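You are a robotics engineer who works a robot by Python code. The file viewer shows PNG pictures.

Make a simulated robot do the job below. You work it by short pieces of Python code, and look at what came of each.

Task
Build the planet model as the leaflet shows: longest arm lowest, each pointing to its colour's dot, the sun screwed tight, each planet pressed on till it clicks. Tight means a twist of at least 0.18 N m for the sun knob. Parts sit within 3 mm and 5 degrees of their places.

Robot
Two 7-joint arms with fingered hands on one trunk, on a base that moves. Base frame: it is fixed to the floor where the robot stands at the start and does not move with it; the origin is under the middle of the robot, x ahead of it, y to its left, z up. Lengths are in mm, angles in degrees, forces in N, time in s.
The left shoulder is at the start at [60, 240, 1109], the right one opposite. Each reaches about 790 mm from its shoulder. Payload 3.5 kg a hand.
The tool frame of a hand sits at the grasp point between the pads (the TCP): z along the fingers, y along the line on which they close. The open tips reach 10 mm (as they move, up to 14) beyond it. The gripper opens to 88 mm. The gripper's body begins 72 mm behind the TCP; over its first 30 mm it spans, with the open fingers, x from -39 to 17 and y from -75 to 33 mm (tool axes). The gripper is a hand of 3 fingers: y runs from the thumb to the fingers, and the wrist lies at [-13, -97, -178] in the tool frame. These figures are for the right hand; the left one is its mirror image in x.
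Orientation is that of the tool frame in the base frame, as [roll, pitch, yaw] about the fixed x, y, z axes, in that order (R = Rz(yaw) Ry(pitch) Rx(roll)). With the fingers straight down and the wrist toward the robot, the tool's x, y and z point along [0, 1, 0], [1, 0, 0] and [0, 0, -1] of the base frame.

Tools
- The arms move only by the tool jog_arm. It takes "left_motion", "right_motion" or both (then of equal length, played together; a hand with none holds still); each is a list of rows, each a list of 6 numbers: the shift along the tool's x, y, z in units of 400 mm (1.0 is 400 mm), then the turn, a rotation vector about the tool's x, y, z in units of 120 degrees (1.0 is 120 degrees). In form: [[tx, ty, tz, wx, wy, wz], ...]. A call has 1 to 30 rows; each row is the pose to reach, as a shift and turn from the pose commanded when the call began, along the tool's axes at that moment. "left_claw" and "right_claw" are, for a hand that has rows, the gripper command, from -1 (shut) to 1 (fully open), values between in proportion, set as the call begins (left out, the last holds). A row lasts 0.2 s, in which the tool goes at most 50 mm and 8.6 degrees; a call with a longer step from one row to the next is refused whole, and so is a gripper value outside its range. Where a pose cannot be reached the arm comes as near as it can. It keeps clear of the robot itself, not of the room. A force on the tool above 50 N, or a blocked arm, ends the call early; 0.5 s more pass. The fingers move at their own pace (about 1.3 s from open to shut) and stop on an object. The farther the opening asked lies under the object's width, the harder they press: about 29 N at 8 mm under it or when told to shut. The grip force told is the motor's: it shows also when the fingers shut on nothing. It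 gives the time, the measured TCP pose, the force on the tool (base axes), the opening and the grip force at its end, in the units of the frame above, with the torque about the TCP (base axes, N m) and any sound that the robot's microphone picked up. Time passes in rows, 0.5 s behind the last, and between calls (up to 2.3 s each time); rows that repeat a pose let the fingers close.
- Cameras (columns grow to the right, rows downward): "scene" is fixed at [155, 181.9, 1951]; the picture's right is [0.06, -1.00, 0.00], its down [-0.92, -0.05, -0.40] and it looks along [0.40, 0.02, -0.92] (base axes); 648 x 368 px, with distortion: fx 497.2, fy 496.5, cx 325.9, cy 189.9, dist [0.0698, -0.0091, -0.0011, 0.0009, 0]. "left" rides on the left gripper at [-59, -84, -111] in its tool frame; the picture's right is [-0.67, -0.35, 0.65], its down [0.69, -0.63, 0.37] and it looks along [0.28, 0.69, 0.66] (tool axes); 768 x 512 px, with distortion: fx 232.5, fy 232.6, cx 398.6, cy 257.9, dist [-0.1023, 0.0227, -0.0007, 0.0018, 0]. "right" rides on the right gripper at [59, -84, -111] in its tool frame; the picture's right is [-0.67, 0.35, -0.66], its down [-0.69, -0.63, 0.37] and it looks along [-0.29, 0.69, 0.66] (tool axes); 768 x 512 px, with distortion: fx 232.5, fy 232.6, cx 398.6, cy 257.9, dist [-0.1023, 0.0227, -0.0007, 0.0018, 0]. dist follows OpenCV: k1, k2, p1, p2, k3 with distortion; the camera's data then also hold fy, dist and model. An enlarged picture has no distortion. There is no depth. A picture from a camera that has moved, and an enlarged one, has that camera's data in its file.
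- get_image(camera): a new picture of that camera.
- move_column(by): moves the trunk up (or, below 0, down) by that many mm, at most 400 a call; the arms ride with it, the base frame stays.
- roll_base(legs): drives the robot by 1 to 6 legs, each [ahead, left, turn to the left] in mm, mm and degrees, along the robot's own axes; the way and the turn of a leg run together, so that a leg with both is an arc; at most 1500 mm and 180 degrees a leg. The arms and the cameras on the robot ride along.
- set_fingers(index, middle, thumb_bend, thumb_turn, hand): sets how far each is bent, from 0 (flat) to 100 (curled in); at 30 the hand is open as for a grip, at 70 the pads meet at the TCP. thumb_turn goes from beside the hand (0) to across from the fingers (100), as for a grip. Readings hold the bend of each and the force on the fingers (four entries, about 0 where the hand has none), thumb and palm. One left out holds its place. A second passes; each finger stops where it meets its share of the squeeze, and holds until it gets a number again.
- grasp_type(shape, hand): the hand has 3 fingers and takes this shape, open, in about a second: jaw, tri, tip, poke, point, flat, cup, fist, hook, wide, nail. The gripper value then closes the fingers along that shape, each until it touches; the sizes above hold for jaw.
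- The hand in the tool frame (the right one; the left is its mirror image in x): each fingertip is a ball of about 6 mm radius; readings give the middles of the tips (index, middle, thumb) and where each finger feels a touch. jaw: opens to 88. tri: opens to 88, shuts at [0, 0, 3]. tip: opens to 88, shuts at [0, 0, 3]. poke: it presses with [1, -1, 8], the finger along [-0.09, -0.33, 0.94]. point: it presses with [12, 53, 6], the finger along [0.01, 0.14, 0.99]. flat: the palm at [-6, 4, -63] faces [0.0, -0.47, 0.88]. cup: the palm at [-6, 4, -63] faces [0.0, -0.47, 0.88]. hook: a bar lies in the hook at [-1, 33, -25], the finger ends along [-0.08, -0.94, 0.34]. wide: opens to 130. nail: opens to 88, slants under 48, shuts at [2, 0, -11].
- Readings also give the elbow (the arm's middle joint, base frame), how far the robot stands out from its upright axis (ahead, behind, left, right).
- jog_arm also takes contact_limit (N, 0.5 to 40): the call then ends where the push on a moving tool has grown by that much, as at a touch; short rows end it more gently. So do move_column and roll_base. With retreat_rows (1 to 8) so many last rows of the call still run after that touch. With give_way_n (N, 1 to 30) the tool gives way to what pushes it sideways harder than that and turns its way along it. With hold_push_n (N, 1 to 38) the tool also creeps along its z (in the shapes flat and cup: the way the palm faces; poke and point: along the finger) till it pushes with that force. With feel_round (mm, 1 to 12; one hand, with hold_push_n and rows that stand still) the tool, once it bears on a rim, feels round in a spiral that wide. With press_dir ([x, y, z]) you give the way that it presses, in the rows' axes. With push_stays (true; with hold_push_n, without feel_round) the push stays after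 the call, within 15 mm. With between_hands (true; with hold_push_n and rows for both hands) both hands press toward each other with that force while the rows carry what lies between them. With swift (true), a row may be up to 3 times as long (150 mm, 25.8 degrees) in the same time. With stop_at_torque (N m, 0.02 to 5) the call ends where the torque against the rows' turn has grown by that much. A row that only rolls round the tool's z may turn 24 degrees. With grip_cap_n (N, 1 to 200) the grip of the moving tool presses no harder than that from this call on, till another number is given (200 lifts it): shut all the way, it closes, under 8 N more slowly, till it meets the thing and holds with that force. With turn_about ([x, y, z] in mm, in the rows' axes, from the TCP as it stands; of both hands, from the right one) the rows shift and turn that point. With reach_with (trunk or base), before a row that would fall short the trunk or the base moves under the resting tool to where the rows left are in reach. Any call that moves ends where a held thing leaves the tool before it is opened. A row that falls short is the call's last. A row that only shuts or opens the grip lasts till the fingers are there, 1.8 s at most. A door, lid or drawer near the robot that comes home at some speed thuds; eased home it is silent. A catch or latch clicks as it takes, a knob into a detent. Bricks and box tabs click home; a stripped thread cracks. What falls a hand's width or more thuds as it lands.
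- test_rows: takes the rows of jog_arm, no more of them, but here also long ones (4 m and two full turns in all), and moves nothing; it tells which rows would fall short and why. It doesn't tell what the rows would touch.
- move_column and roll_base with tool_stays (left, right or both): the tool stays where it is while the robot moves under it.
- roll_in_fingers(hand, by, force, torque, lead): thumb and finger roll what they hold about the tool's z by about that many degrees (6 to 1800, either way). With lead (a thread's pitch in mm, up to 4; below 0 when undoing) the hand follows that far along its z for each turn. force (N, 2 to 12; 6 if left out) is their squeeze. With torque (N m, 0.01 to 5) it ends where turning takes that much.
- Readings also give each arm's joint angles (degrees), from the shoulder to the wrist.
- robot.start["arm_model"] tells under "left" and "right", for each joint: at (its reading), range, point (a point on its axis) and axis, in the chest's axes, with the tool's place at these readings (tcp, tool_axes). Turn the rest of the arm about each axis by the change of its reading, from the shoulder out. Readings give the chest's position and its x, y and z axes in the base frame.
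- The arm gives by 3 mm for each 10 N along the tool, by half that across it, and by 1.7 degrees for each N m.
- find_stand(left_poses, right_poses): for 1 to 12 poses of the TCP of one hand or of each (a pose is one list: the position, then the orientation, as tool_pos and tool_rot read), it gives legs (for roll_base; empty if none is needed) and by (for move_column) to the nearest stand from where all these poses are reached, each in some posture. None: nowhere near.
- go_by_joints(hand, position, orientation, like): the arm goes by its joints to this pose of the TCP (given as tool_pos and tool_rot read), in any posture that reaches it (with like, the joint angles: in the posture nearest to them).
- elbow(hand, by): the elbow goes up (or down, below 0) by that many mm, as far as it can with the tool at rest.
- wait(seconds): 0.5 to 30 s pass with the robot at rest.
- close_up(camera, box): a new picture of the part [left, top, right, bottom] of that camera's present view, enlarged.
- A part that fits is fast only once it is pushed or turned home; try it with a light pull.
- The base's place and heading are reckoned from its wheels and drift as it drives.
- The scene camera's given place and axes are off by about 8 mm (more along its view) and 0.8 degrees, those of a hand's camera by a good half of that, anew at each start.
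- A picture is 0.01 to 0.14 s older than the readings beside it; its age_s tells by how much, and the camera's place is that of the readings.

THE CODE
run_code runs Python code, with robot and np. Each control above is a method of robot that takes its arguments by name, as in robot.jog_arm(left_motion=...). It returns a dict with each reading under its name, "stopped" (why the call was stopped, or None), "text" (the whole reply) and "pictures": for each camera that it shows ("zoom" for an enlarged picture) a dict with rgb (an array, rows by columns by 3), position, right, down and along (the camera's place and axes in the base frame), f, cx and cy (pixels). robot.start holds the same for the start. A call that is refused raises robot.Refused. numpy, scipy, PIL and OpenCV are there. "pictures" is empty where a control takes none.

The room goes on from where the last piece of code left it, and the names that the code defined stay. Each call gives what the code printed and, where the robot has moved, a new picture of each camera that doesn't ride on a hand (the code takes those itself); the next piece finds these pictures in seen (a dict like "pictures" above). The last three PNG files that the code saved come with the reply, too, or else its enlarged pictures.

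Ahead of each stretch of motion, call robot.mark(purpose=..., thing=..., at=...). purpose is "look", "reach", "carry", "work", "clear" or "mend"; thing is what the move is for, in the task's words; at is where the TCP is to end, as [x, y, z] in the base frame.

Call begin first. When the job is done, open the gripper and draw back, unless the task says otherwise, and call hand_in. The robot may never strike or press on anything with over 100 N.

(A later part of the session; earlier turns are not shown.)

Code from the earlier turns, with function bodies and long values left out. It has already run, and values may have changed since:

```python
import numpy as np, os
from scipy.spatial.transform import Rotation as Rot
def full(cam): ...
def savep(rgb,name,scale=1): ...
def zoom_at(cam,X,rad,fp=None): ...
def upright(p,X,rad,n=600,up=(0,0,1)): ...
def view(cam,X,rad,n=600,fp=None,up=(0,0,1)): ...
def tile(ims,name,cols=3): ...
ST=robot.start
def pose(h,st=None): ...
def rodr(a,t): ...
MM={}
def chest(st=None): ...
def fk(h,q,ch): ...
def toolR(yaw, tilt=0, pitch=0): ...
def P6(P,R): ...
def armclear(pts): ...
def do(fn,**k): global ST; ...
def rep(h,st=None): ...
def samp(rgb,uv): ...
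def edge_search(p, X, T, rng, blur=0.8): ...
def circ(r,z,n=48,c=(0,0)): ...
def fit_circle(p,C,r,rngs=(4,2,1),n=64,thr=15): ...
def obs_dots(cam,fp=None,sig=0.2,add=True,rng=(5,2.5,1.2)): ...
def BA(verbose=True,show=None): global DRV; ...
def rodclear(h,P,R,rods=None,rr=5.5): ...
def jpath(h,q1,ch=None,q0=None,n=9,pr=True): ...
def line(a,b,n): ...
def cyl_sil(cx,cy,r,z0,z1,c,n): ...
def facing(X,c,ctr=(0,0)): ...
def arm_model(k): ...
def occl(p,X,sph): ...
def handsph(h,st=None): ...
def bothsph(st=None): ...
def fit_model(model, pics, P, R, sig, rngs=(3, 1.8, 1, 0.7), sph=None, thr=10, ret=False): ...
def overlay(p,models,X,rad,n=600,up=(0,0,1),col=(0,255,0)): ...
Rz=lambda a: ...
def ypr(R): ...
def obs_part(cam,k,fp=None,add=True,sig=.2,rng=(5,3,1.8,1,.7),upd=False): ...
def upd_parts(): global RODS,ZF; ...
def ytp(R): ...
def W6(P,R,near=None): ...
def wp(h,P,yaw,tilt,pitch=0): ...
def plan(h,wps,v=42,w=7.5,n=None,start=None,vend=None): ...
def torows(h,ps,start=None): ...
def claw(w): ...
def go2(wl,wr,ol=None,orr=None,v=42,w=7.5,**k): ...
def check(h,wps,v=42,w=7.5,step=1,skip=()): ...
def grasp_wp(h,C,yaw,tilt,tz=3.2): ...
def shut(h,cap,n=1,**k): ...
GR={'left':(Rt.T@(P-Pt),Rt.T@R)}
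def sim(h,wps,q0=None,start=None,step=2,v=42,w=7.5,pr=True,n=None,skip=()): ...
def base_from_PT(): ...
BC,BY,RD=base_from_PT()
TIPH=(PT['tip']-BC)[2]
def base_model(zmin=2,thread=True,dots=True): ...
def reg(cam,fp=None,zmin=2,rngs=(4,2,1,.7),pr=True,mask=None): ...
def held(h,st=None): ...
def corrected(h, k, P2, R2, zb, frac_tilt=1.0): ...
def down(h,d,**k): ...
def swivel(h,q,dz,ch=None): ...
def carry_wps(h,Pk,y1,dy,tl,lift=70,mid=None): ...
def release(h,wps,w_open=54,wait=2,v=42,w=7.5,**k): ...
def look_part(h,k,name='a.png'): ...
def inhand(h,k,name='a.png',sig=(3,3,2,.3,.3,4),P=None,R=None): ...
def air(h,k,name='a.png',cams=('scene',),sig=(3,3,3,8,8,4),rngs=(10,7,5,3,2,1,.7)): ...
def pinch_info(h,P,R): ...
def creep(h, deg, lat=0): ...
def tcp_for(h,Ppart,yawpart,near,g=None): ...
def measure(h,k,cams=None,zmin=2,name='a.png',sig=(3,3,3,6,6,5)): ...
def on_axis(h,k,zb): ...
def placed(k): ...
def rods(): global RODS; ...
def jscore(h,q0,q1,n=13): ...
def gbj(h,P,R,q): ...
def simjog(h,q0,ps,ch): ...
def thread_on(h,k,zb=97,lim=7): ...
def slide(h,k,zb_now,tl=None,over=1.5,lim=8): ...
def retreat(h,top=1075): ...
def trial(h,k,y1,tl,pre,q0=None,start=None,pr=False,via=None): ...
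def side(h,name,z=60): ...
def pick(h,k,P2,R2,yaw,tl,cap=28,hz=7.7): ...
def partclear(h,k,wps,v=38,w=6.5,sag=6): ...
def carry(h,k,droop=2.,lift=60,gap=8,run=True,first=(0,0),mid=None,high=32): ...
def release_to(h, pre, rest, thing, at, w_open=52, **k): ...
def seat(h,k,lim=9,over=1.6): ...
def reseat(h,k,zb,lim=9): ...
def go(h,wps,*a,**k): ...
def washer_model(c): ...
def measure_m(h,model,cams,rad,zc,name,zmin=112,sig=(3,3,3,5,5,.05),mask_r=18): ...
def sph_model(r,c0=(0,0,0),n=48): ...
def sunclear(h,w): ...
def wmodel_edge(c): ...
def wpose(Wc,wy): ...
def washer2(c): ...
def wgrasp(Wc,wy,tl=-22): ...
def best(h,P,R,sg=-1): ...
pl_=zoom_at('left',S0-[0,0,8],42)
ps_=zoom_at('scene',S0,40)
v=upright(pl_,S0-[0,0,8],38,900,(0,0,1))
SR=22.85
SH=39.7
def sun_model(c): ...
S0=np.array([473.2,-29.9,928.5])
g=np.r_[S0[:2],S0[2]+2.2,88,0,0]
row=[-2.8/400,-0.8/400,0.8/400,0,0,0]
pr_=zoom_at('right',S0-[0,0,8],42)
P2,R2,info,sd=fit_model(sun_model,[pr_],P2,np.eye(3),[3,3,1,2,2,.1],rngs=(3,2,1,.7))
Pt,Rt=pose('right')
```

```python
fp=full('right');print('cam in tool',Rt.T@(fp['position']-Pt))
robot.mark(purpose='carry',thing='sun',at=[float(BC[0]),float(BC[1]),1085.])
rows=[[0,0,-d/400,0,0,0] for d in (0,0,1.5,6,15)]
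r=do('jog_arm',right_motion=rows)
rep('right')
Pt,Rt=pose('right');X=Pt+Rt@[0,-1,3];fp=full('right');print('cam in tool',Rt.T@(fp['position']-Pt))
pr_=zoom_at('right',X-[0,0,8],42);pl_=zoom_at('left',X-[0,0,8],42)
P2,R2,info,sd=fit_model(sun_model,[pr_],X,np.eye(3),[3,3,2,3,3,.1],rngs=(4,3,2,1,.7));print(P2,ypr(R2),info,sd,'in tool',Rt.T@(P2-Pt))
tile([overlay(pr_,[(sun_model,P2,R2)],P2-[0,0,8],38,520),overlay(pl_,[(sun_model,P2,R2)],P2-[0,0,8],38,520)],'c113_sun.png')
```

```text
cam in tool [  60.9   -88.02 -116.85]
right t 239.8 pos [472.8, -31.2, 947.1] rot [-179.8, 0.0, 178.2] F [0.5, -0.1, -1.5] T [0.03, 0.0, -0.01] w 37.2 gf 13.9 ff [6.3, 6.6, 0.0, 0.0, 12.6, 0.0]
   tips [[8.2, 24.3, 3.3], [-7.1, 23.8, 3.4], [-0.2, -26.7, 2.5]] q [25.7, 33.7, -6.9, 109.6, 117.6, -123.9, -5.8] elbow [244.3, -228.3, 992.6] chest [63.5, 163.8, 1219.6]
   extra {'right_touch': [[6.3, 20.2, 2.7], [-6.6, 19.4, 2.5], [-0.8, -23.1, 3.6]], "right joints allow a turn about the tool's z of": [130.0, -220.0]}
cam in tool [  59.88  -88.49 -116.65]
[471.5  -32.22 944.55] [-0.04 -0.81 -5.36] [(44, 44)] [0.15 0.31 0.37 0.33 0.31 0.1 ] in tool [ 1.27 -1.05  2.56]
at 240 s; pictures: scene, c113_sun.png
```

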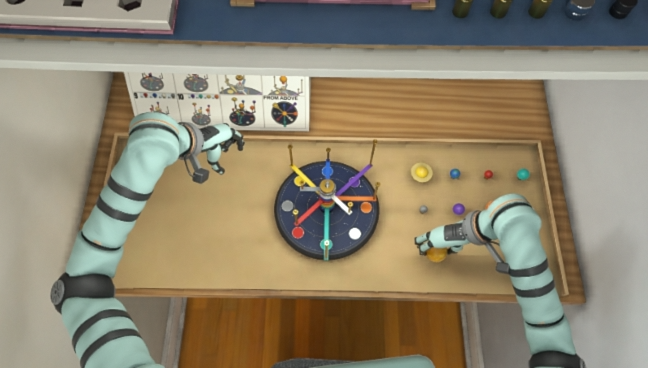

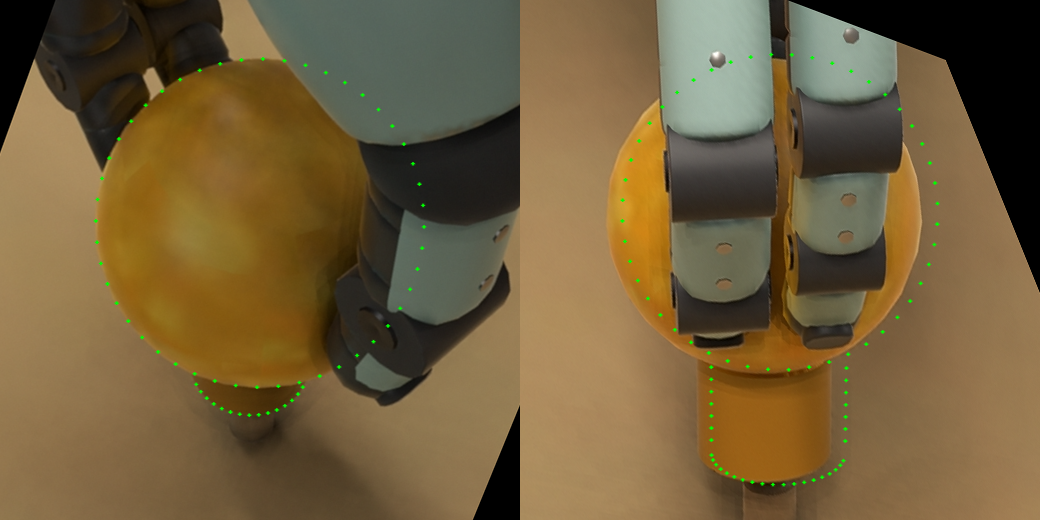

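```python
GR['right']=(Rt.T@(P2-Pt),Rt.T@R2)
cur=W6(Pt,Rt)
zs=BC[2]+TIPH+SH+7
end=tcp_for('right',np.r_[BC[:2],zs],28,115);print(end)
wc=[cur+[0,0,28,0,0,0],np.r_[490,12,1075,93,0,0],np.r_[535,120,1102,103,0,0],end+[-4,-9,7,-1,0,0],end]
q,ep,w_=sim('right',wc,step=3)
assert w_[0]>22
r=go('right',wc,v=38)
rep('right')
if r['stopped'] is None:
    P2,R2=measure_m('right',sun_model,['right','left'],42,-10,'c114_m.png',zmin=120,mask_r=26)
```

```text
[ 573.49  205.74 1091.52  116.17    0.64    5.59]
   [473. -31. 960.] 88 [  27.   35.   -7.  110.  119. -124.   -4.] [ 253. -233. 1002.] 54 34
   [ 487.    4. 1068.] 92 [  46.   42.  -14.  109.  133. -124.    9.] [ 324. -241. 1077.] 44 31
   [ 529.  105. 1101.] 101 [  63.   28.  -23.   91.  132. -126.    6.] [ 390. -151. 1115.] 31 32
   [ 571.  200. 1097.] 116 [  80.   10.  -27.   58.  126. -132.  -11.] [ 415.  -34. 1169.] 27 32
   [ 573.  206. 1092.] 116 [  80.    9.  -26.   56.  124. -131.  -14.] [ 414.  -26. 1170.] 32 32
11 rows; arm,joint,hand,J6 [ 25.  30.  52. 124.] {'white': (41, 15), 'grey': (36, 15), 'post': (40, 15)}
right t 243.4 pos [576.2, 206.3, 1090.0] rot [-174.7, -0.6, -153.9] F [-0.1, 0.0, -0.8] T [-0.01, 0.02, 0.02] w 36.6 gf 14.1 ff [6.1, 6.6, 0.1, 0.1, 12.3, 0.0]
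   tips [[8.2, 24.3, 3.3], [-7.1, 23.8, 3.4], [-0.2, -26.7, 2.5]] q [80.6, 10.7, -29.3, 56.9, 126.4, -128.8, -14.6] elbow [417.0, -34.3, 1172.0] chest [64.2, 165.3, 1218.7]
   extra {'right_touch': [[6.2, 20.4, 2.5], [-7.5, 19.5, 1.9], [-0.9, -23.0, 2.9]], "right joints allow a turn about the tool's z of": [180.0, -30.0]}
reg right d [-0.4   0.85  0.16] axis top d [-0.41  0.82  0.16] [ 0.1  -0.01 -0.01] [(110, 102)] [0.13 0.15 0.46]
reg left d [-0.05  0.03  0.24] axis top d [-0.14 -0.03  0.24] [ 0.03 -0.04 -0.03] [(160, 140)] [0.12 0.25 0.37]
offset from axis [ 3.37 -0.15] bottom above base 178.05 tilt [ 0.78 -0.46] [(43, 40), (48, 39)] sd [0.07 0.1  0.11 0.28 0.18 0.05]
in tool [ 1.01 -1.19  1.39]
at 243 s; pictures: scene, c114_m.png
```

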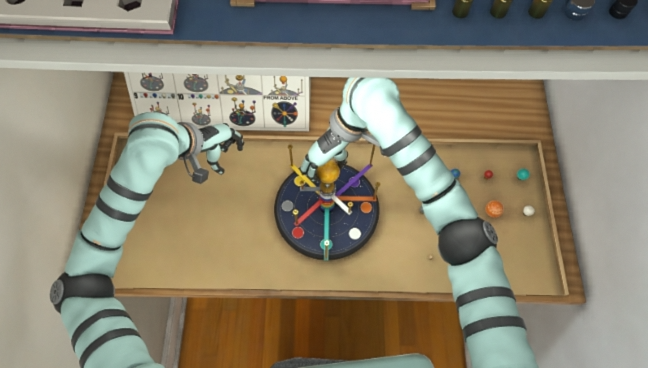

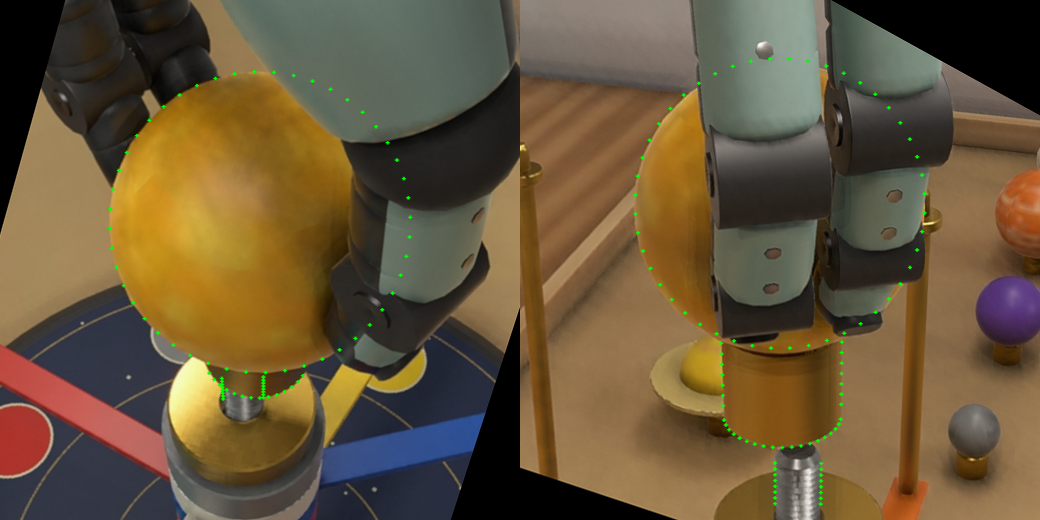

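```python
def corr(h,P2,R2,Ptar,upright_=True,yaw=0):
    # TCP pose that takes the part from measured (P2,R2) to Ptar, upright; relative to the present reading
    Pt,Rt=pose(h);Ph,Rh=held(h);z=R2[:,2];a=np.cross(z,[0,0,1.]);Rd=Rot.from_rotvec(a).as_matrix() if upright_ else np.eye(3);Rd=Rz(yaw)@Rd
    return W6(Ph+(np.array(Ptar)-P2)+Rd@(Pt-Ph),Rd@Rt,ytp(Rt)[0]+yaw)
e=corr('right',P2,R2,np.r_[BC[:2],BC[2]+TIPH+SH+2]);print(e)
r=go('right',[e],v=10)
rep('right')
P2,R2=measure_m('right',sun_model,['right','left'],42,-10,'c115_m.png',zmin=120,mask_r=26)
print('collar',P2+R2@[0,0,-SH]-BC)
```

```text
[ 572.81  206.46 1085.51  116.1     0.11    6.05]
right t 244.3 pos [571.8, 206.8, 1086.4] rot [-173.7, -0.4, -153.8] F [1.2, -0.3, -0.4] T [0.02, 0.0, 0.0] w 36.6 gf 14.6 ff [6.1, 6.5, 0.0, 0.1, 12.3, 0.0]
   tips [[8.2, 24.3, 3.3], [-7.1, 23.8, 3.4], [-0.2, -26.7, 2.5]] q [79.7, 10.9, -29.9, 58.9, 125.8, -128.5, -13.8] elbow [416.6, -33.1, 1168.3] chest [64.3, 165.5, 1218.7]
   extra {'right_touch': [[6.2, 20.1, 2.1], [-7.0, 20.0, 1.6], [-1.1, -22.5, 3.5]], "right joints allow a turn about the tool's z of": [170.0, -30.0]}
reg right d [-0.28 -0.42  0.52] axis top d [-0.29 -0.45  0.52] [ 0.04 -0.   -0.01] [(112, 105)] [0.13 0.13 0.45]
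reg left d [0.04 0.11 0.26] axis top d [-0.05  0.06  0.26] [ 0.04 -0.04 -0.02] [(158, 134)] [0.11 0.24 0.36]
offset from axis [-0.14  0.6 ] bottom above base 173.11 tilt [0.51 0.49] [(42, 36), (52, 35)] sd [0.06 0.08 0.09 0.31 0.19 0.05]
in tool [ 0.55 -2.41  2.52]
collar [ -0.49   0.26 133.41]
at 244 s; pictures: scene, c115_m.png
```

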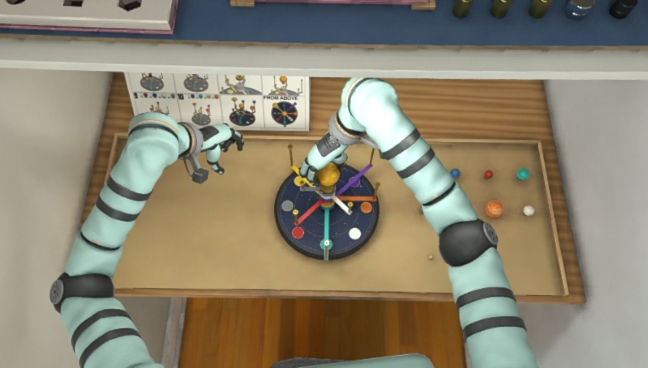

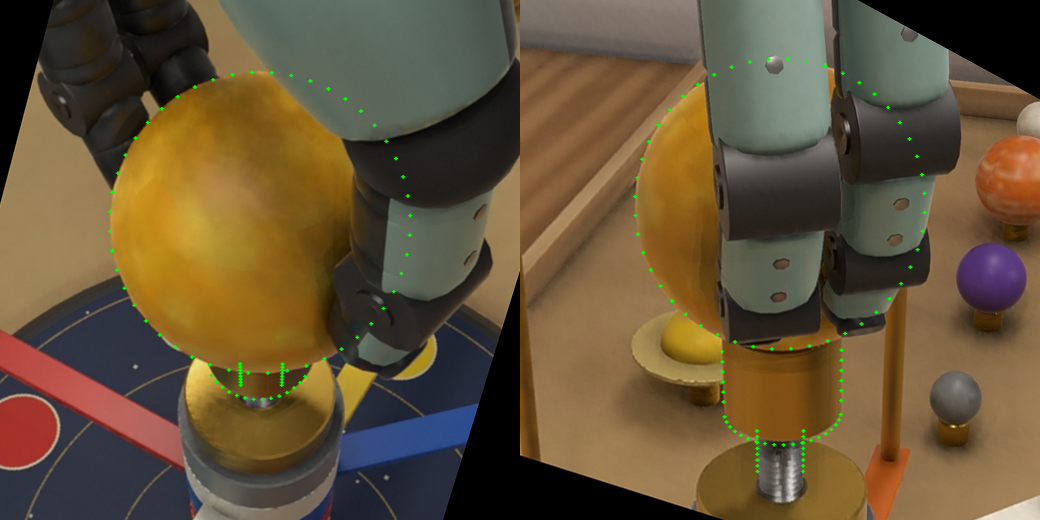

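```python
Pt,Rt=pose('right');cur=W6(Pt,Rt)
r=go('right',[cur+[0.4,-0.3,-2,0,0,0],cur+[0.4,-0.3,-15,0,0,0]],v=3,contact_limit=3)
rep('right')
P2,R2=measure_m('right',sun_model,['right','left'],42,-10,'c116_m.png',zmin=130,mask_r=26)
print('collar',P2+R2@[0,0,-SH]-BC)
```

```text
STOPPED: stopped in row 7 (right hand): the force on the tool changed by as much as was asked; the commanded pose now lies on the row's line, as far along as the tool got
right t 246.2 pos [572.2, 206.4, 1074.9] rot [-173.8, -0.4, -153.9] F [1.1, -0.6, -0.7] T [0.02, 0.03, -0.01] w 36.7 gf 13.6 ff [6.9, 6.3, 0.0, 0.1, 13.1, 0.0]
   tips [[7.3, 22.2, 3.6], [-7.2, 22.9, 3.5], [1.0, -26.8, 3.0]] q [78.3, 10.6, -29.9, 59.2, 124.3, -127.6, -15.1] elbow [413.4, -35.2, 1162.1] chest [64.3, 165.2, 1218.7]
   extra {'right_touch': [[5.8, 20.6, 2.7], [-7.1, 19.7, 1.6], [-0.3, -22.8, 3.0]], "right joints allow a turn about the tool's z of": [170.0, -30.0], 'stopped in row 7 (right hand)': "the force on the tool changed by as much as was asked; the commanded pose now lies on the row's line, as far along as the tool got"}
reg right d [0.66 1.24 0.56] axis top d [0.64 1.21 0.56] [-0.04 -0.01 -0.01] [(106, 100)] [0.13 0.13 0.44]
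reg left d [-0.02  0.04  0.34] axis top d [-0.08 -0.01  0.34] [ 0.03 -0.02 -0.02] [(145, 125)] [0.12 0.25 0.37]
offset from axis [ 0.18 -0.39] bottom above base 162.1 tilt [ 0.17 -0.02] [(38, 30), (45, 38)] sd [0.07 0.09 0.11 0.38 0.21 0.05]
in tool [-0.68 -1.9   1.92]
collar [  0.06  -0.38 122.4 ]
at 246 s; pictures: scene, c116_m.png
```

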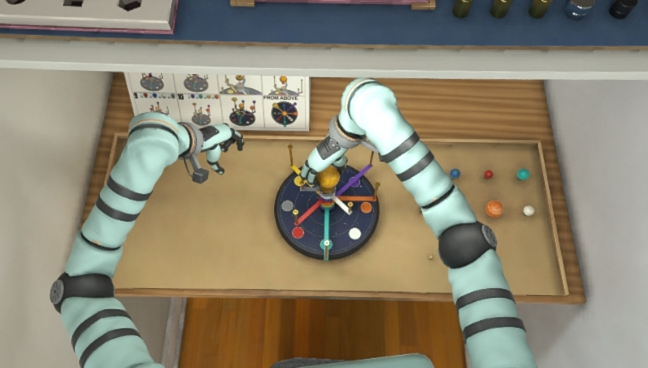

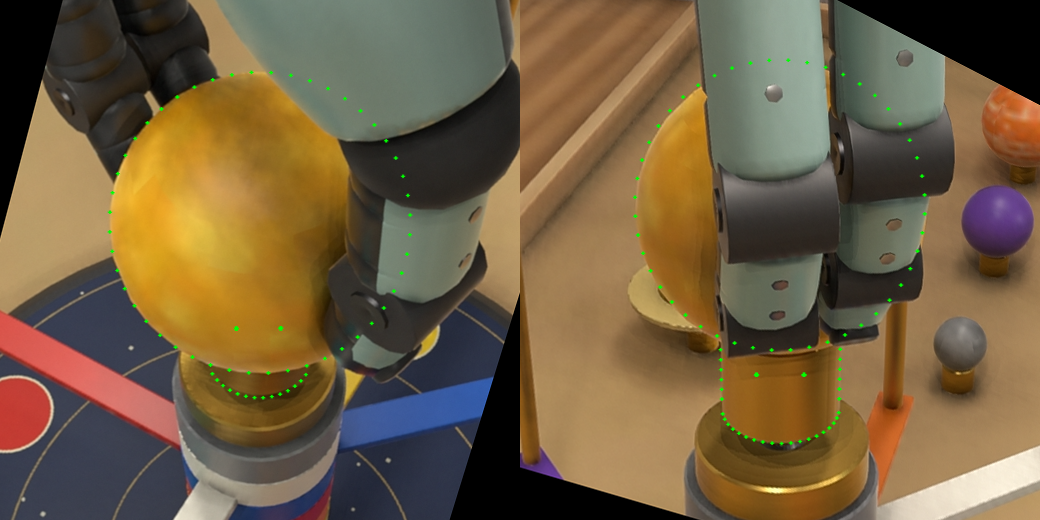

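```python
Pt,Rt=pose('right');dz=Rt.T@[0,0,-1.];piv=np.array([0.,-1.9,2.0])
def turnrows(ax,total,step=8.4,ease=True):
    n=int(np.ceil(abs(total)/step+(1 if ease else 0)));w=np.ones(n)
    if ease: w[0]=w[-1]=.5
    a=np.cumsum(w)/w.sum()*total
    return [[0,0,0]+list(np.array(ax)*x/120) for x in a]
rows=[[0]*6]+turnrows(dz,116)
def simrows(h,rows,piv=(0,0,0)):
    Pt,Rt=pose(h);ps=[];piv=np.array(piv,float)
    for r_ in rows:
        Rr=Rot.from_rotvec(np.radians(np.array(r_[3:])*120)).as_matrix();ps.append((Pt+Rt@(np.array(r_[:3])*400+piv-Rr@piv),Rt@Rr))
    ch=chest();o=simjog(h,ST[h+'_joint angles'],ps,ch);rg=MM[h]['rg']
    print('end',o[-1][0].round(),o[-1][1].round(),'arm',min(armclear(fk(h,q,ch)[2])-15 for q,E in o).round(),'joint',min(np.minimum(q-rg[:,0],rg[:,1]-q).min() for q,E in o).round(),'rod',min([99]+[v[0] for P,R in ps for k,v in rodclear(h,P,R).items() if k!='post']))
simrows('right',rows,piv)
robot.mark(purpose='work',thing='sun: screw it tight',at=[float(x) for x in Pt])
r=do('jog_arm',right_motion=rows,turn_about=piv.tolist(),hold_push_n=3,press_dir=dz.tolist(),stop_at_torque=0.15)
rep('right');print(r['text'][-600:])
P2,R2=measure_m('right',sun_model,['right','left'],42,-10,'c117_m.png',zmin=130,mask_r=26)
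print('collar',P2+R2@[0,0,-SH]-BC)
```

```text
end [  79.   18.  -50.   89.   89. -128.  115.] [ 418.  -69. 1167.] arm 48.0 joint 33.0 rod 20
right t 249.7 pos [573.9, 205.3, 1075.2] rot [-174.1, -0.8, 89.9] F [-1.7, 1.9, 2.5] T [0.01, 0.02, -0.01] w 35.0 gf 14.0 ff [6.6, 5.8, 0.0, 0.1, 13.7, 0.0]
   tips [[7.3, 22.2, 3.6], [-7.1, 22.8, 4.0], [0.2, -27.1, 3.3]] q [80.4, 20.5, -52.5, 90.3, 90.0, -125.2, 116.2] elbow [419.2, -78.3, 1178.6] chest [62.4, 165.9, 1219.0]
   extra {'right_touch': [[6.3, 19.9, 2.8], [-6.3, 19.7, 3.0], [-1.2, -22.9, 3.3]], "right joints allow a turn about the tool's z of": [70.0, -130.0]}
: [6.6, 5.8, 0.0, 0.1, 13.7, 0.0]
right_fingertips: [[7.3, 22.2, 3.6], [-7.1, 22.8, 4.0], [0.2, -27.1, 3.3]]
right_touch: [[6.3, 19.9, 2.8], [-6.3, 19.7, 3.0], [-1.2, -22.9, 3.3]]
right_joint angles: [80.4, 20.5, -52.5, 90.3, 90.0, -125.2, 116.2]
right_elbow: [419.2, -78.3, 1178.6]
right joints allow a turn about the tool's z of: [70.0, -130.0]
trunk travel left (down, up): [-294.0, 160.0]
robot x, y, heading: [67.0, 166.6, 0.0]
stands out: [576.0, 251.0, 517.0, 312.0]
chest position: [62.4, 165.9, 1219.0]
chest axes: [[0.9974, 0.0013, -0.072], [-0.0014, 1.0, -0.0018], [0.072, 0.0019, 0.9974]]
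reg right d [0.11 0.35 0.49] axis top d [0.09 0.35 0.49] [-0.13 -0.01 -0.  ] [(121, 115)] [0.12 0.12 0.34]
reg left d [-0.27 -0.36 -0.11] axis top d [-0.35 -0.39 -0.11] [-0.04 -0.04 -0.02] [(147, 121)] [0.12 0.26 0.38]
offset from axis [-0.25  0.16] bottom above base 161.48 tilt [-0.43  0.88] [(39, 36), (68, 54)] sd [0.07 0.1  0.08 0.33 0.16 0.05]
in tool [-0.83 -0.87  2.79]
collar [  0.05  -0.45 121.79]
at 250 s; pictures: scene, c117_m.png
```

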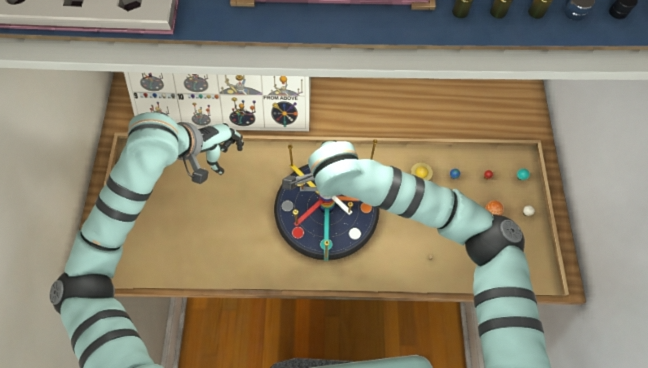

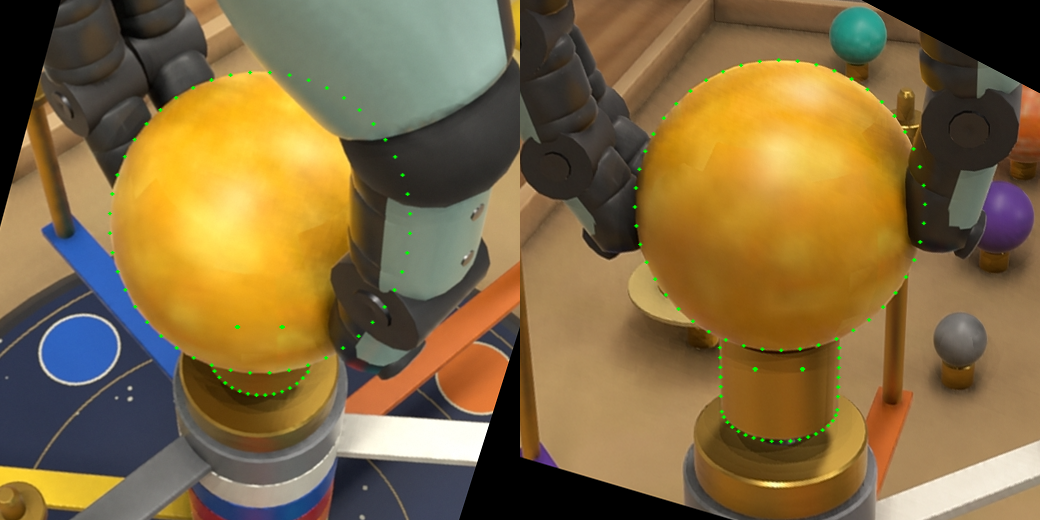

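```python
def sun_h(name=None):
    # static left camera: height of the sun and place of the base
    adj,fp,zb_,pb=reg('left',zmin=130,mask=(np.array([BC+[0,0,158]]),np.array([26.])))
    p=adj(zoom_at('left',BC+[0,0,140],48,fp))
    P2,R2,info,sd=fit_model(sun_model,[p],BC+[0,0,SZ[0]],np.eye(3),[.5,.1,2,.1,.5,.1],rngs=(3,2,1,.7),sph=bothsph())
    Pw,Rw,iw,_=fit_model(lambda c:[e for e in washer_model(c)[1:-1]],[p],BC+[0,0,110],np.eye(3),[.6,.5,1,.1,.1,.1],rngs=(2,1,.7),sph=bothsph())
    SZ[0]=P2[2]-BC[2];print('sun centre',(P2-BC).round(2),'collar bottom',round(SZ[0]-SH,2),info,'washer',(Pw-BC).round(2),iw)
    return p,P2,pb
SZ=[161.5]
p,Ps,pb=sun_h()
r=do('grasp_type',shape='tip',hand='right');rep('right')
p,Ps,pb=sun_h()
adj,fp,zb_,pbr=reg('right',zmin=130,mask=(np.array([BC+[0,0,158]]),np.array([26.])))
pr_=zoom_at('right',Ps-[0,0,8],42,fp)
P2,R2,info,sd=fit_model(sun_model,[pr_],Ps,np.eye(3),[3,3,1,.2,.2,.1],rngs=(3,2,1,.7),sph=bothsph());Pt,Rt=pose('right');print(P2,info,'in tool',Rt.T@(P2-Pt),'base',pbr[0])
tile([overlay(pr_,[(sun_model,P2,R2)],P2-[0,0,8],38,520),overlay(p,[(sun_model,Ps,np.eye(3))],BC+[0,0,145],44,520)],'c118_sun.png')
```

```text
reg left d [-0.27 -0.36 -0.12] axis top d [-0.35 -0.39 -0.12] [-0.04 -0.04 -0.02] [(147, 121)] [0.12 0.26 0.38]
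sun centre [ -0.15   0.01 161.38] collar bottom 121.68 [(69, 48)] washer [ -0.04   0.38 108.33] [(49, 21)]
right t 250.6 pos [574.3, 202.6, 1073.9] rot [-174.1, -0.6, 90.2] F [-0.5, 0.3, 0.2] T [-0.02, -0.02, 0.01] w 81.7 gf 0.1 ff [0.1, 0.1, 0.1, 0.1, 0.0, 0.1]
   tips [[0.5, 48.7, 1.8], [-7.6, -2.1, -35.2], [0.2, -46.7, 1.7]] q [80.4, 20.6, -52.6, 90.9, 90.3, -125.4, 116.6] elbow [418.8, -76.0, 1175.1] chest [65.6, 164.2, 1218.9]
reg left d [-0.4   0.52  0.99] axis top d [-0.57  0.51  0.99] [-0.09 -0.08 -0.01] [(145, 115)] [0.13 0.27 0.39]
sun centre [ -0.54  -0.01 161.21] collar bottom 121.51 [(77, 54)] washer [ -0.14   0.33 108.42] [(49, 25)]
reg right d [0.12 0.45 2.17] axis top d [0.09 0.42 2.17] [-0.06 -0.02 -0.02] [(109, 90)] [0.12 0.12 0.39]
[ 572.62  204.3  1073.74] [(45, 38)] in tool [ 1.7  -1.65  0.35] base [573.03 204.45 912.7 ]
at 251 s; pictures: scene, c118_sun.png
```

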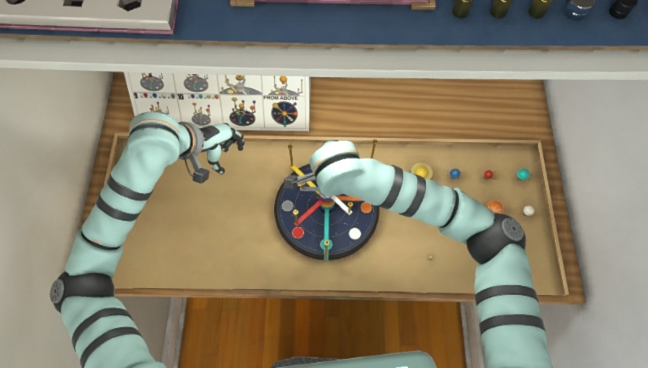

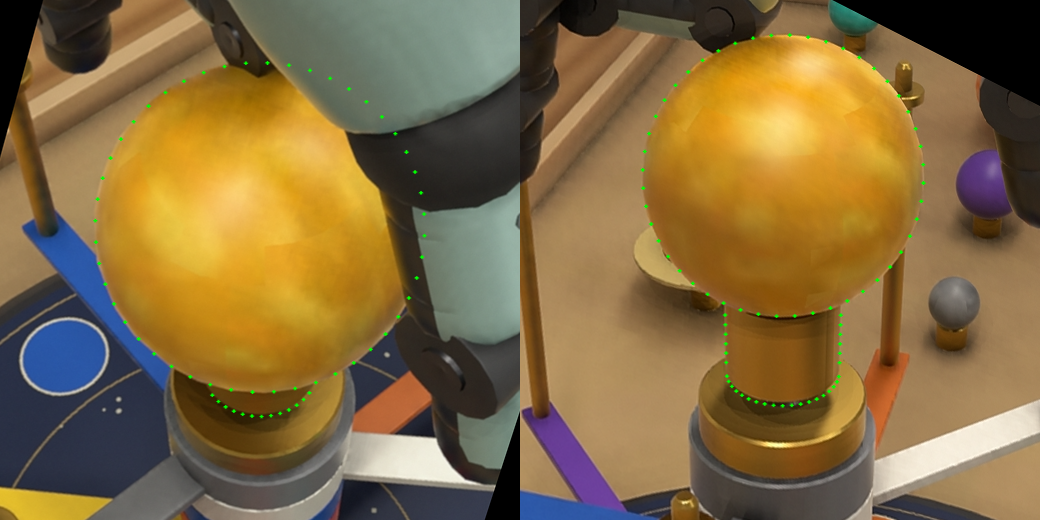

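```python
print('cam in tool',Rt.T@(fp['position']-Pt))
Pt,Rt=pose('right');c=Pt+Rt@[0.5,-1.3,1.5];Rn=toolR(0,0,0)
e=np.r_[c-Rn@[0,-0.3,3.5],0,0,0]
r=go('right',[e],w_open=54,hold=1);rep('right')
fp=full('right');pr_=zoom_at('right',Ps-[0,0,8],42,fp)
P2,R2,info,sd=fit_model(sun_model,[pr_],Ps,np.eye(3),[3,3,2,.2,.2,.1],rngs=(3,2,1,.7),sph=bothsph());Pt,Rt=pose('right');print(P2,info,'in tool',Rt.T@(P2-Pt),'cam in tool',Rt.T@(fp['position']-Pt))
tile([overlay(pr_,[(sun_model,P2,R2)],P2-[0,0,8],38,520),view('left',BC+[0,0,160],50,520)],'c119_sun.png')
```

```text
cam in tool [  58.83  -86.54 -118.66]
right t 251.9 pos [573.4, 204.3, 1075.9] rot [-179.7, -0.1, 90.1] F [-0.5, 0.5, -0.3] T [0.02, -0.02, 0.0] w 45.2 gf 0.0 ff [0.1, 0.0, 0.0, 0.0, 0.2, 0.1]
   tips [[0.1, 28.0, 3.6], [-8.9, -3.0, -42.6], [0.2, -29.0, 3.7]] q [79.9, 21.1, -54.4, 94.8, 85.2, -125.5, 118.8] elbow [417.2, -79.3, 1173.4] chest [64.4, 165.0, 1219.4]
   extra {"right joints allow a turn about the tool's z of": [70.0, -150.0]}
[ 573.44  203.65 1070.8 ] [(41, 34)] in tool [-0.66  0.07  5.1 ] cam in tool [  58.68  -87.98 -116.3 ]
at 252 s; pictures: scene, c119_sun.png
```

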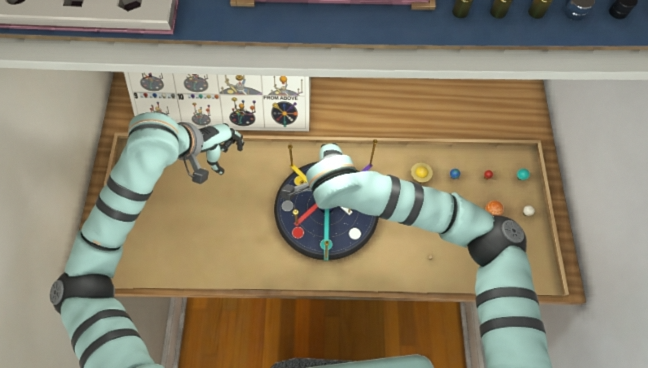

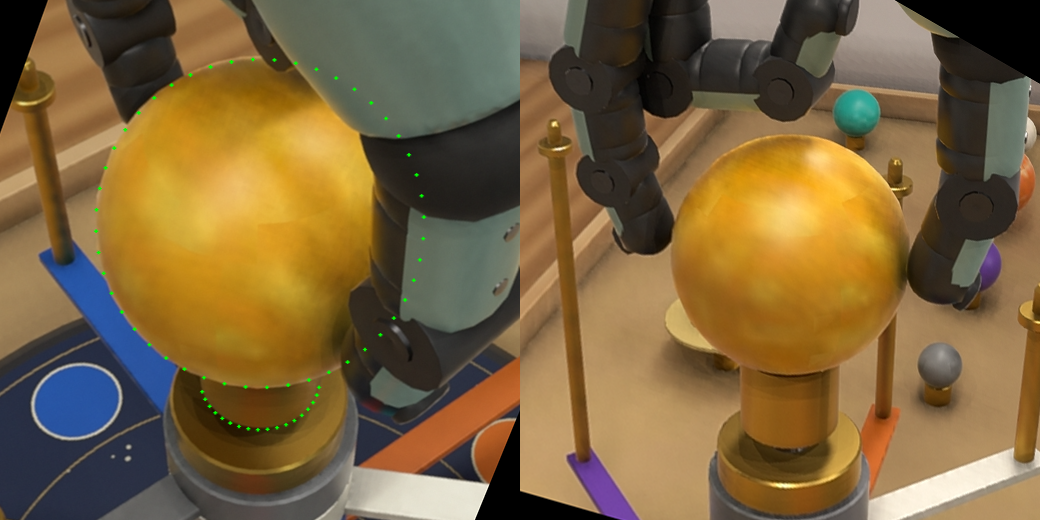

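```python
r=do('roll_in_fingers',hand='right',by=360,force=6,torque=0.25,lead=1.25)
rep('right');print(r['text'][:900])
p,Ps,pb=sun_h()
tile([view('right',Ps-[0,0,8],42,520),overlay(p,[(sun_model,Ps,np.eye(3))],BC+[0,0,145],44,520)],'c120_sun.png')
```

```text
right t 279.0 pos [574.3, 205.0, 1074.3] rot [-179.7, 0.0, 90.1] F [-0.2, -0.3, 0.7] T [-0.02, -0.01, 0.01] w 54.9 gf 0.0 ff [0.0, 0.0, 0.0, 0.0, 0.0, 0.1]
   tips [[7.2, 28.9, 4.3], [-7.0, -2.3, -42.9], [-7.1, -31.1, 2.3]] q [79.8, 21.1, -54.4, 94.6, 84.8, -125.2, 118.6] elbow [418.1, -81.2, 1172.7] chest [64.6, 165.2, 1219.4]
   extra {'left_mean force': [0.16, 0.14, 0.01], 'right_mean force': [0.03, -0.08, 0.32], 'fingers rolled': 358.0, 'strokes': 12}
clock: 279.0
left_tool_pos: [598.9, 399.8, 1073.0]
left_tool_rot: [179.9, 10.1, 60.1]
left_force: [-0.8, -0.6, -0.8]
left_mean force: [0.16, 0.14, 0.01]
left_torque: [0.03, -0.01, -0.01]
left_gripper_width: 48.5
left_finger_force: 0.0
left_shape: tip
left_bend: [48.0, 93.0, 48.0, 99.0]
left_finger forces: [0.0, 0.0, 0.0, 0.1, 0.0, 0.0]
left_fingertips: [[-0.2, 30.5, 4.4], [7.8, -3.0, -38.8], [0.0, -30.7, 3.0]]
left_joint angles: [46.7, 50.7, -14.0, 98.5, 102.4, -101.3, 39.8]
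left_elbow: [313.3, 601.9, 1107.0]
right_tool_pos: [574.3, 205.0, 1074.3]
right_tool_rot: [-179.7, 0.0, 90.1]
right_force: [-0.2, -0.3, 0.7]
right_mean force: [0.03, -0.08, 0.32]
right_torque: [-0.02, -0.01, 0.01]
right_gripper_width: 54.9
right_finger_force: 0.0
right_shape: tip
right_bend: [49.0, 95.0, 43.0, 100.0]
right_finger forces: [0.0, 0.0, 0.0, 0.0, 0.0, 0.1]
right_fingertips: [[7.2, 28.9, 4.3], [-7.0, -2.3,
reg left d [-1.68 -0.14  0.19] axis top d [-1.76 -0.21  0.19] [-0.18 -0.03 -0.03] [(145, 118)] [0.12 0.25 0.37]
sun centre [ -0.24  -0.   159.59] collar bottom 119.89 [(76, 58)] washer [ -0.29   0.05 109.66] [(54, 43)]
at 279 s; pictures: scene, c120_sun.png
```

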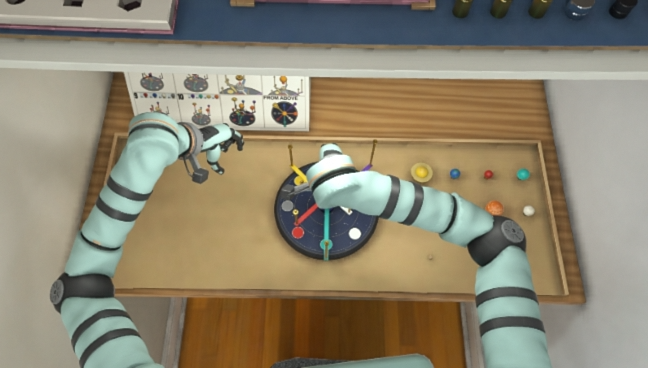

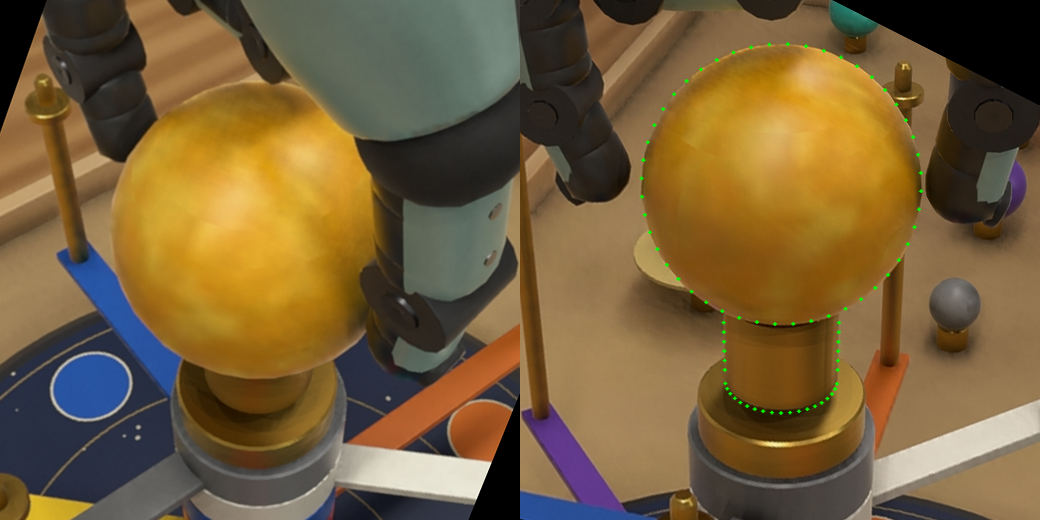

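```python
r=do('roll_in_fingers',hand='right',by=330,force=6,torque=0.12,lead=1.7)
rep('right');print([l for l in r['text'].split('\n') if not l.startswith(('left','right','chest'))])
p,Ps,pb=sun_h()
tile([view('right',Ps-[0,0,8],42,520),overlay(p,[(sun_model,Ps,np.eye(3))],BC+[0,0,145],44,520),view('left',BC+[0,0,120],22,520)],'c121_sun.png')
```

```text
right t 303.7 pos [575.4, 204.8, 1072.5] rot [-179.7, 0.0, 90.1] F [-0.3, -0.3, 0.7] T [0.01, -0.01, -0.02] w 54.8 gf 0.1 ff [0.1, 0.0, 0.0, 0.0, 0.1, 0.0]
   tips [[5.1, 27.9, 4.1], [-8.2, -2.7, -43.3], [-6.3, -31.7, 2.6]] q [79.6, 21.0, -54.5, 94.6, 84.6, -125.1, 118.5] elbow [418.8, -78.0, 1171.8] chest [64.6, 165.3, 1219.4]
   extra {'left_mean force': [-0.05, 0.0, -0.14], 'right_mean force': [1.4, -0.14, 0.23], 'fingers rolled': 329.0, 'strokes': 11}
['clock: 303.7', 'trunk travel left (down, up): [-294.0, 160.0]', 'robot x, y, heading: [66.9, 166.6, 0.0]', 'stands out: [576.0, 251.0, 516.0, 314.0]', 'fingers rolled: 329.0', 'strokes: 11']
reg left d [-0.9  -0.67 -0.38] axis top d [-1.   -0.72 -0.38] [-0.18 -0.04 -0.02] [(144, 117)] [0.13 0.26 0.39]
sun centre [ -0.32  -0.01 157.91] collar bottom 118.21 [(76, 51)] washer [ -0.28   0.07 109.64] [(52, 44)]
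at 304 s; pictures: scene, c121_sun.png
```

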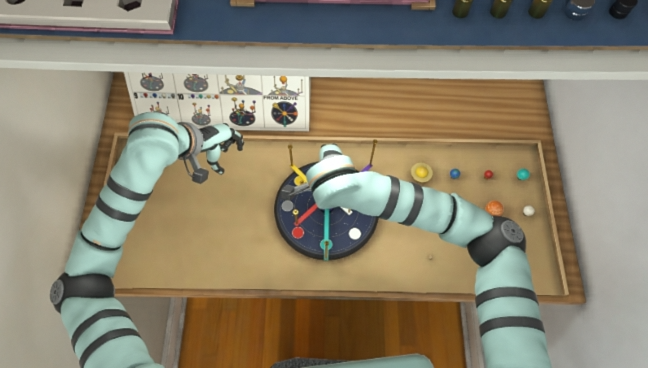

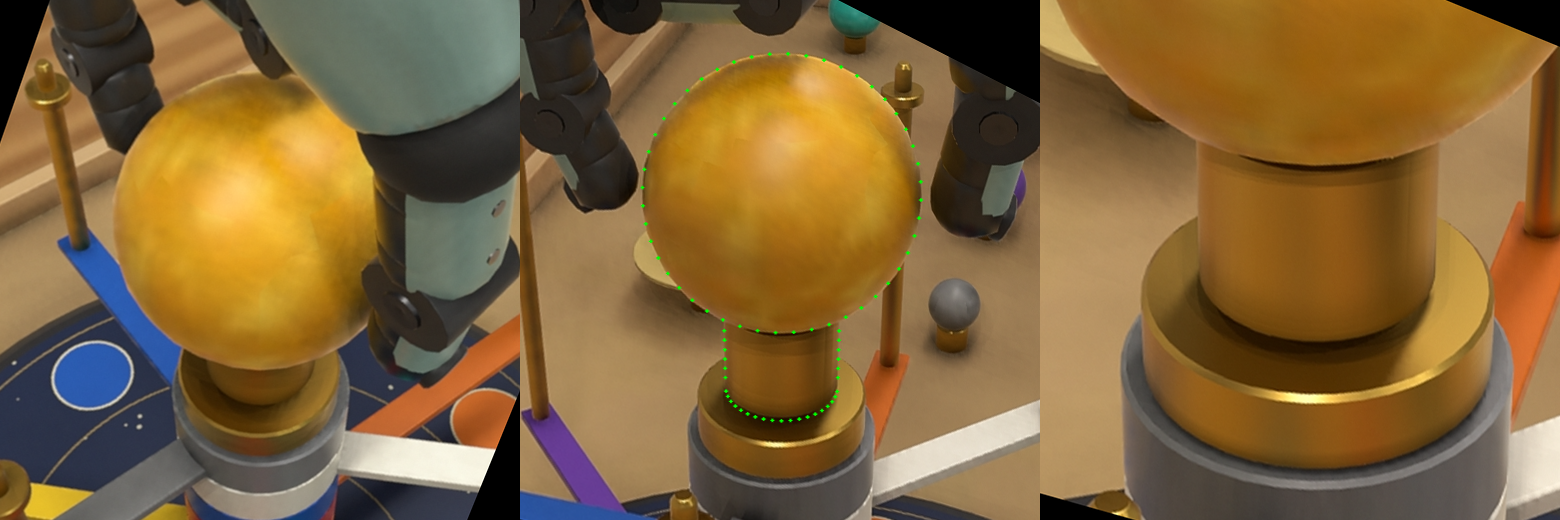

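```python
r=do('grasp_type',shape='tri',hand='right')
fp=full('right');pr_=zoom_at('right',Ps-[0,0,8],42,fp)
P2,R2,info,sd=fit_model(sun_model,[pr_],Ps,np.eye(3),[3,3,2,.2,.2,.1],rngs=(3,2,1,.7),sph=bothsph());Pt,Rt=pose('right')
CAMT={'right':np.array([59.6,-87.8,-117.0])}
def intool(h,X,fp):
    Pt,Rt=pose(h);return Rt.T@(X-fp['position'])+CAMT[h]
it=intool('right',P2,fp);print(P2,info,'in tool',Rt.T@(P2-Pt),it,'cam in tool',Rt.T@(fp['position']-Pt))
# wind back about the sun's axis and centre the grip on it
Rn=Rt@rodr([0,0,1],np.radians(-105));Pn=Pt+Rt@it-Rn@[0,-0.8,2.5];d=Rt.T@(Pn-Pt);print('shift',d)
rows=[list(d*s/400)+[0,0,-105*s/120] for s in (0.1,0.3,0.5,0.7,0.9,1.0)]
simrows('right',rows)
try:
    r=do('jog_arm',right_motion=rows,right_claw=claw(58))
except robot.Refused as e:
    print('refused',e)
    rows=[[0,0,0,0,0,-105*s/120] for s in (0.1,0.3,0.5,0.7,0.9,1.0)];rows.append(list(d/400)+rows[-1][3:])
    r=do('jog_arm',right_motion=rows,right_claw=claw(58))
rep('right')
fp=full('right');pr_=zoom_at('right',Ps-[0,0,8],42,fp)
P2,R2,info,sd=fit_model(sun_model,[pr_],Ps,np.eye(3),[3,3,2,.2,.2,.1],rngs=(3,2,1,.7),sph=bothsph());Pt,Rt=pose('right');it=intool('right',P2,fp);print(P2,info,'in tool',Rt.T@(P2-Pt),it,'cam in tool',Rt.T@(fp['position']-Pt))
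tile([overlay(pr_,[(sun_model,P2,R2)],P2-[0,0,8],38,520),view('left',BC+[0,0,160],50,520)],'c122_sun.png')
```

```text
[ 572.24  204.76 1069.48] [(59, 48)] in tool [ 0.24  7.63 19.85] [ 1.62  7.22 19.72] cam in tool [  58.22  -87.4  -116.88]
shift [ 2.39  7.01 17.22]
end [  77.   17.  -38.   63.  122. -108.  -18.] [ 405.  -68. 1163.] arm 55.0 joint 40.0 rod 20
refused row 2 steps farther than a row can; nothing moved
right t 307.0 pos [581.9, 206.8, 1056.3] rot [179.8, -0.3, -164.9] F [0.3, -0.6, -0.2] T [-0.01, 0.02, 0.0] w 58.6 gf 0.0 ff [0.2, 0.0, 0.0, 0.0, 0.0, 0.1]
   tips [[7.7, 34.8, 2.8], [-6.8, 34.8, 3.2], [0.0, -36.6, 2.9]] q [74.6, 16.1, -35.2, 63.7, 120.3, -109.3, -17.1] elbow [411.1, -66.5, 1149.8] chest [63.9, 164.9, 1216.9]
   extra {"right joints allow a turn about the tool's z of": [170.0, -30.0]}
[ 572.97  202.47 1069.03] [(55, 38)] in tool [  9.81  -1.81 -12.68] [  9.35   0.37 -13.13] cam in tool [  60.06  -89.97 -116.55]
at 307 s; pictures: scene, c122_sun.png
```

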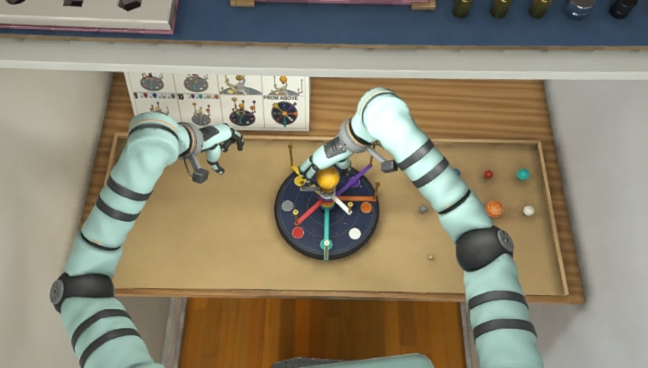

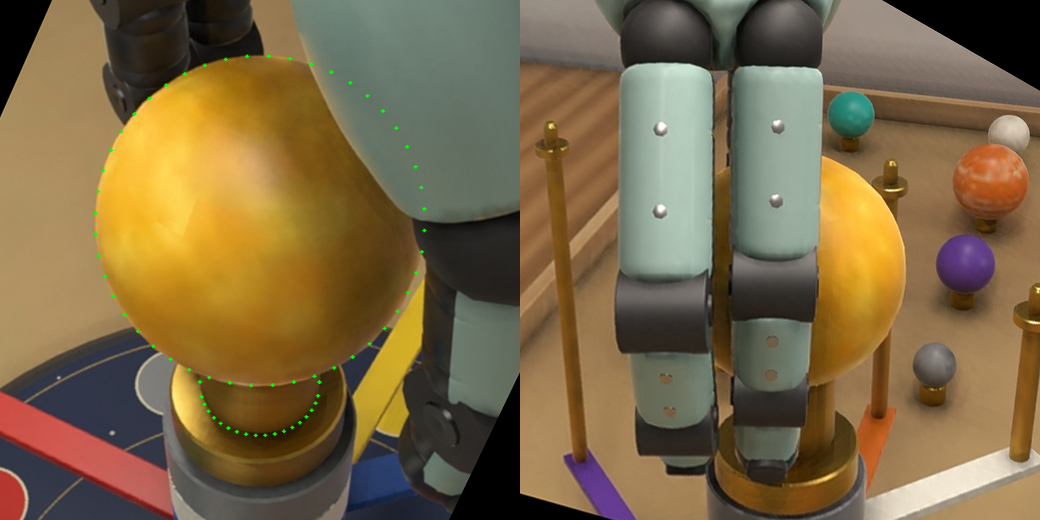

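```python
robot.mark(purpose='mend',thing='sun: centre the grip',at=[float(BC[0]),float(BC[1]),1071.5])
d=it-np.array([0,-0.8,2.5]);print(d)
rows=[list(d*s/400)+[0,0,0] for s in (0.35,0.8,1.0)]
r=do('jog_arm',right_motion=rows);rep('right')
fp=full('right');pr_=zoom_at('right',Ps-[0,0,8],42,fp)
P2,R2,info,sd=fit_model(sun_model,[pr_],Ps,np.eye(3),[3,3,2,.2,.2,.1],rngs=(3,2,1,.7),sph=bothsph());Pt,Rt=pose('right');it=intool('right',P2,fp);print(P2,info,'in tool',Rt.T@(P2-Pt),it,'cam in tool',Rt.T@(fp['position']-Pt))
p,Ps,pb=sun_h()
tile([overlay(pr_,[(sun_model,P2,R2)],P2-[0,0,8],38,520),view('left',BC+[0,0,160],50,520),view('left',BC+[0,0,80],150,520)],'c123_sun.png')
```

```text
[  9.35   1.17 -15.63]
right t 307.9 pos [572.1, 205.6, 1071.4] rot [-179.8, -0.2, -165.0] F [-0.1, 0.2, 0.1] T [-0.02, -0.03, 0.0] w 58.6 gf 0.0 ff [0.0, 0.0, 0.0, 0.0, 0.0, 0.0]
   tips [[7.7, 34.8, 2.8], [-6.8, 34.8, 3.2], [0.0, -36.6, 2.9]] q [75.0, 17.6, -35.6, 67.6, 122.0, -110.0, -13.4] elbow [412.0, -74.9, 1149.8] chest [63.7, 165.0, 1216.9]
   extra {"right joints allow a turn about the tool's z of": [170.0, -40.0]}
[ 571.36  203.56 1069.43] [(45, 32)] in tool [ 1.23 -1.78  1.98] [-0.22 -0.72  2.22] cam in tool [  61.06  -88.86 -117.24]
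reg left d [-0.83 -0.71 -0.4 ] axis top d [-0.94 -0.76 -0.4 ] [-0.18 -0.05 -0.02] [(145, 118)] [0.13 0.26 0.38]
sun centre [ -0.34  -0.01 158.17] collar bottom 118.47 [(36, 21)] washer [ -0.31   0.11 109.64] [(56, 47)]
at 308 s; pictures: scene, c123_sun.png
```

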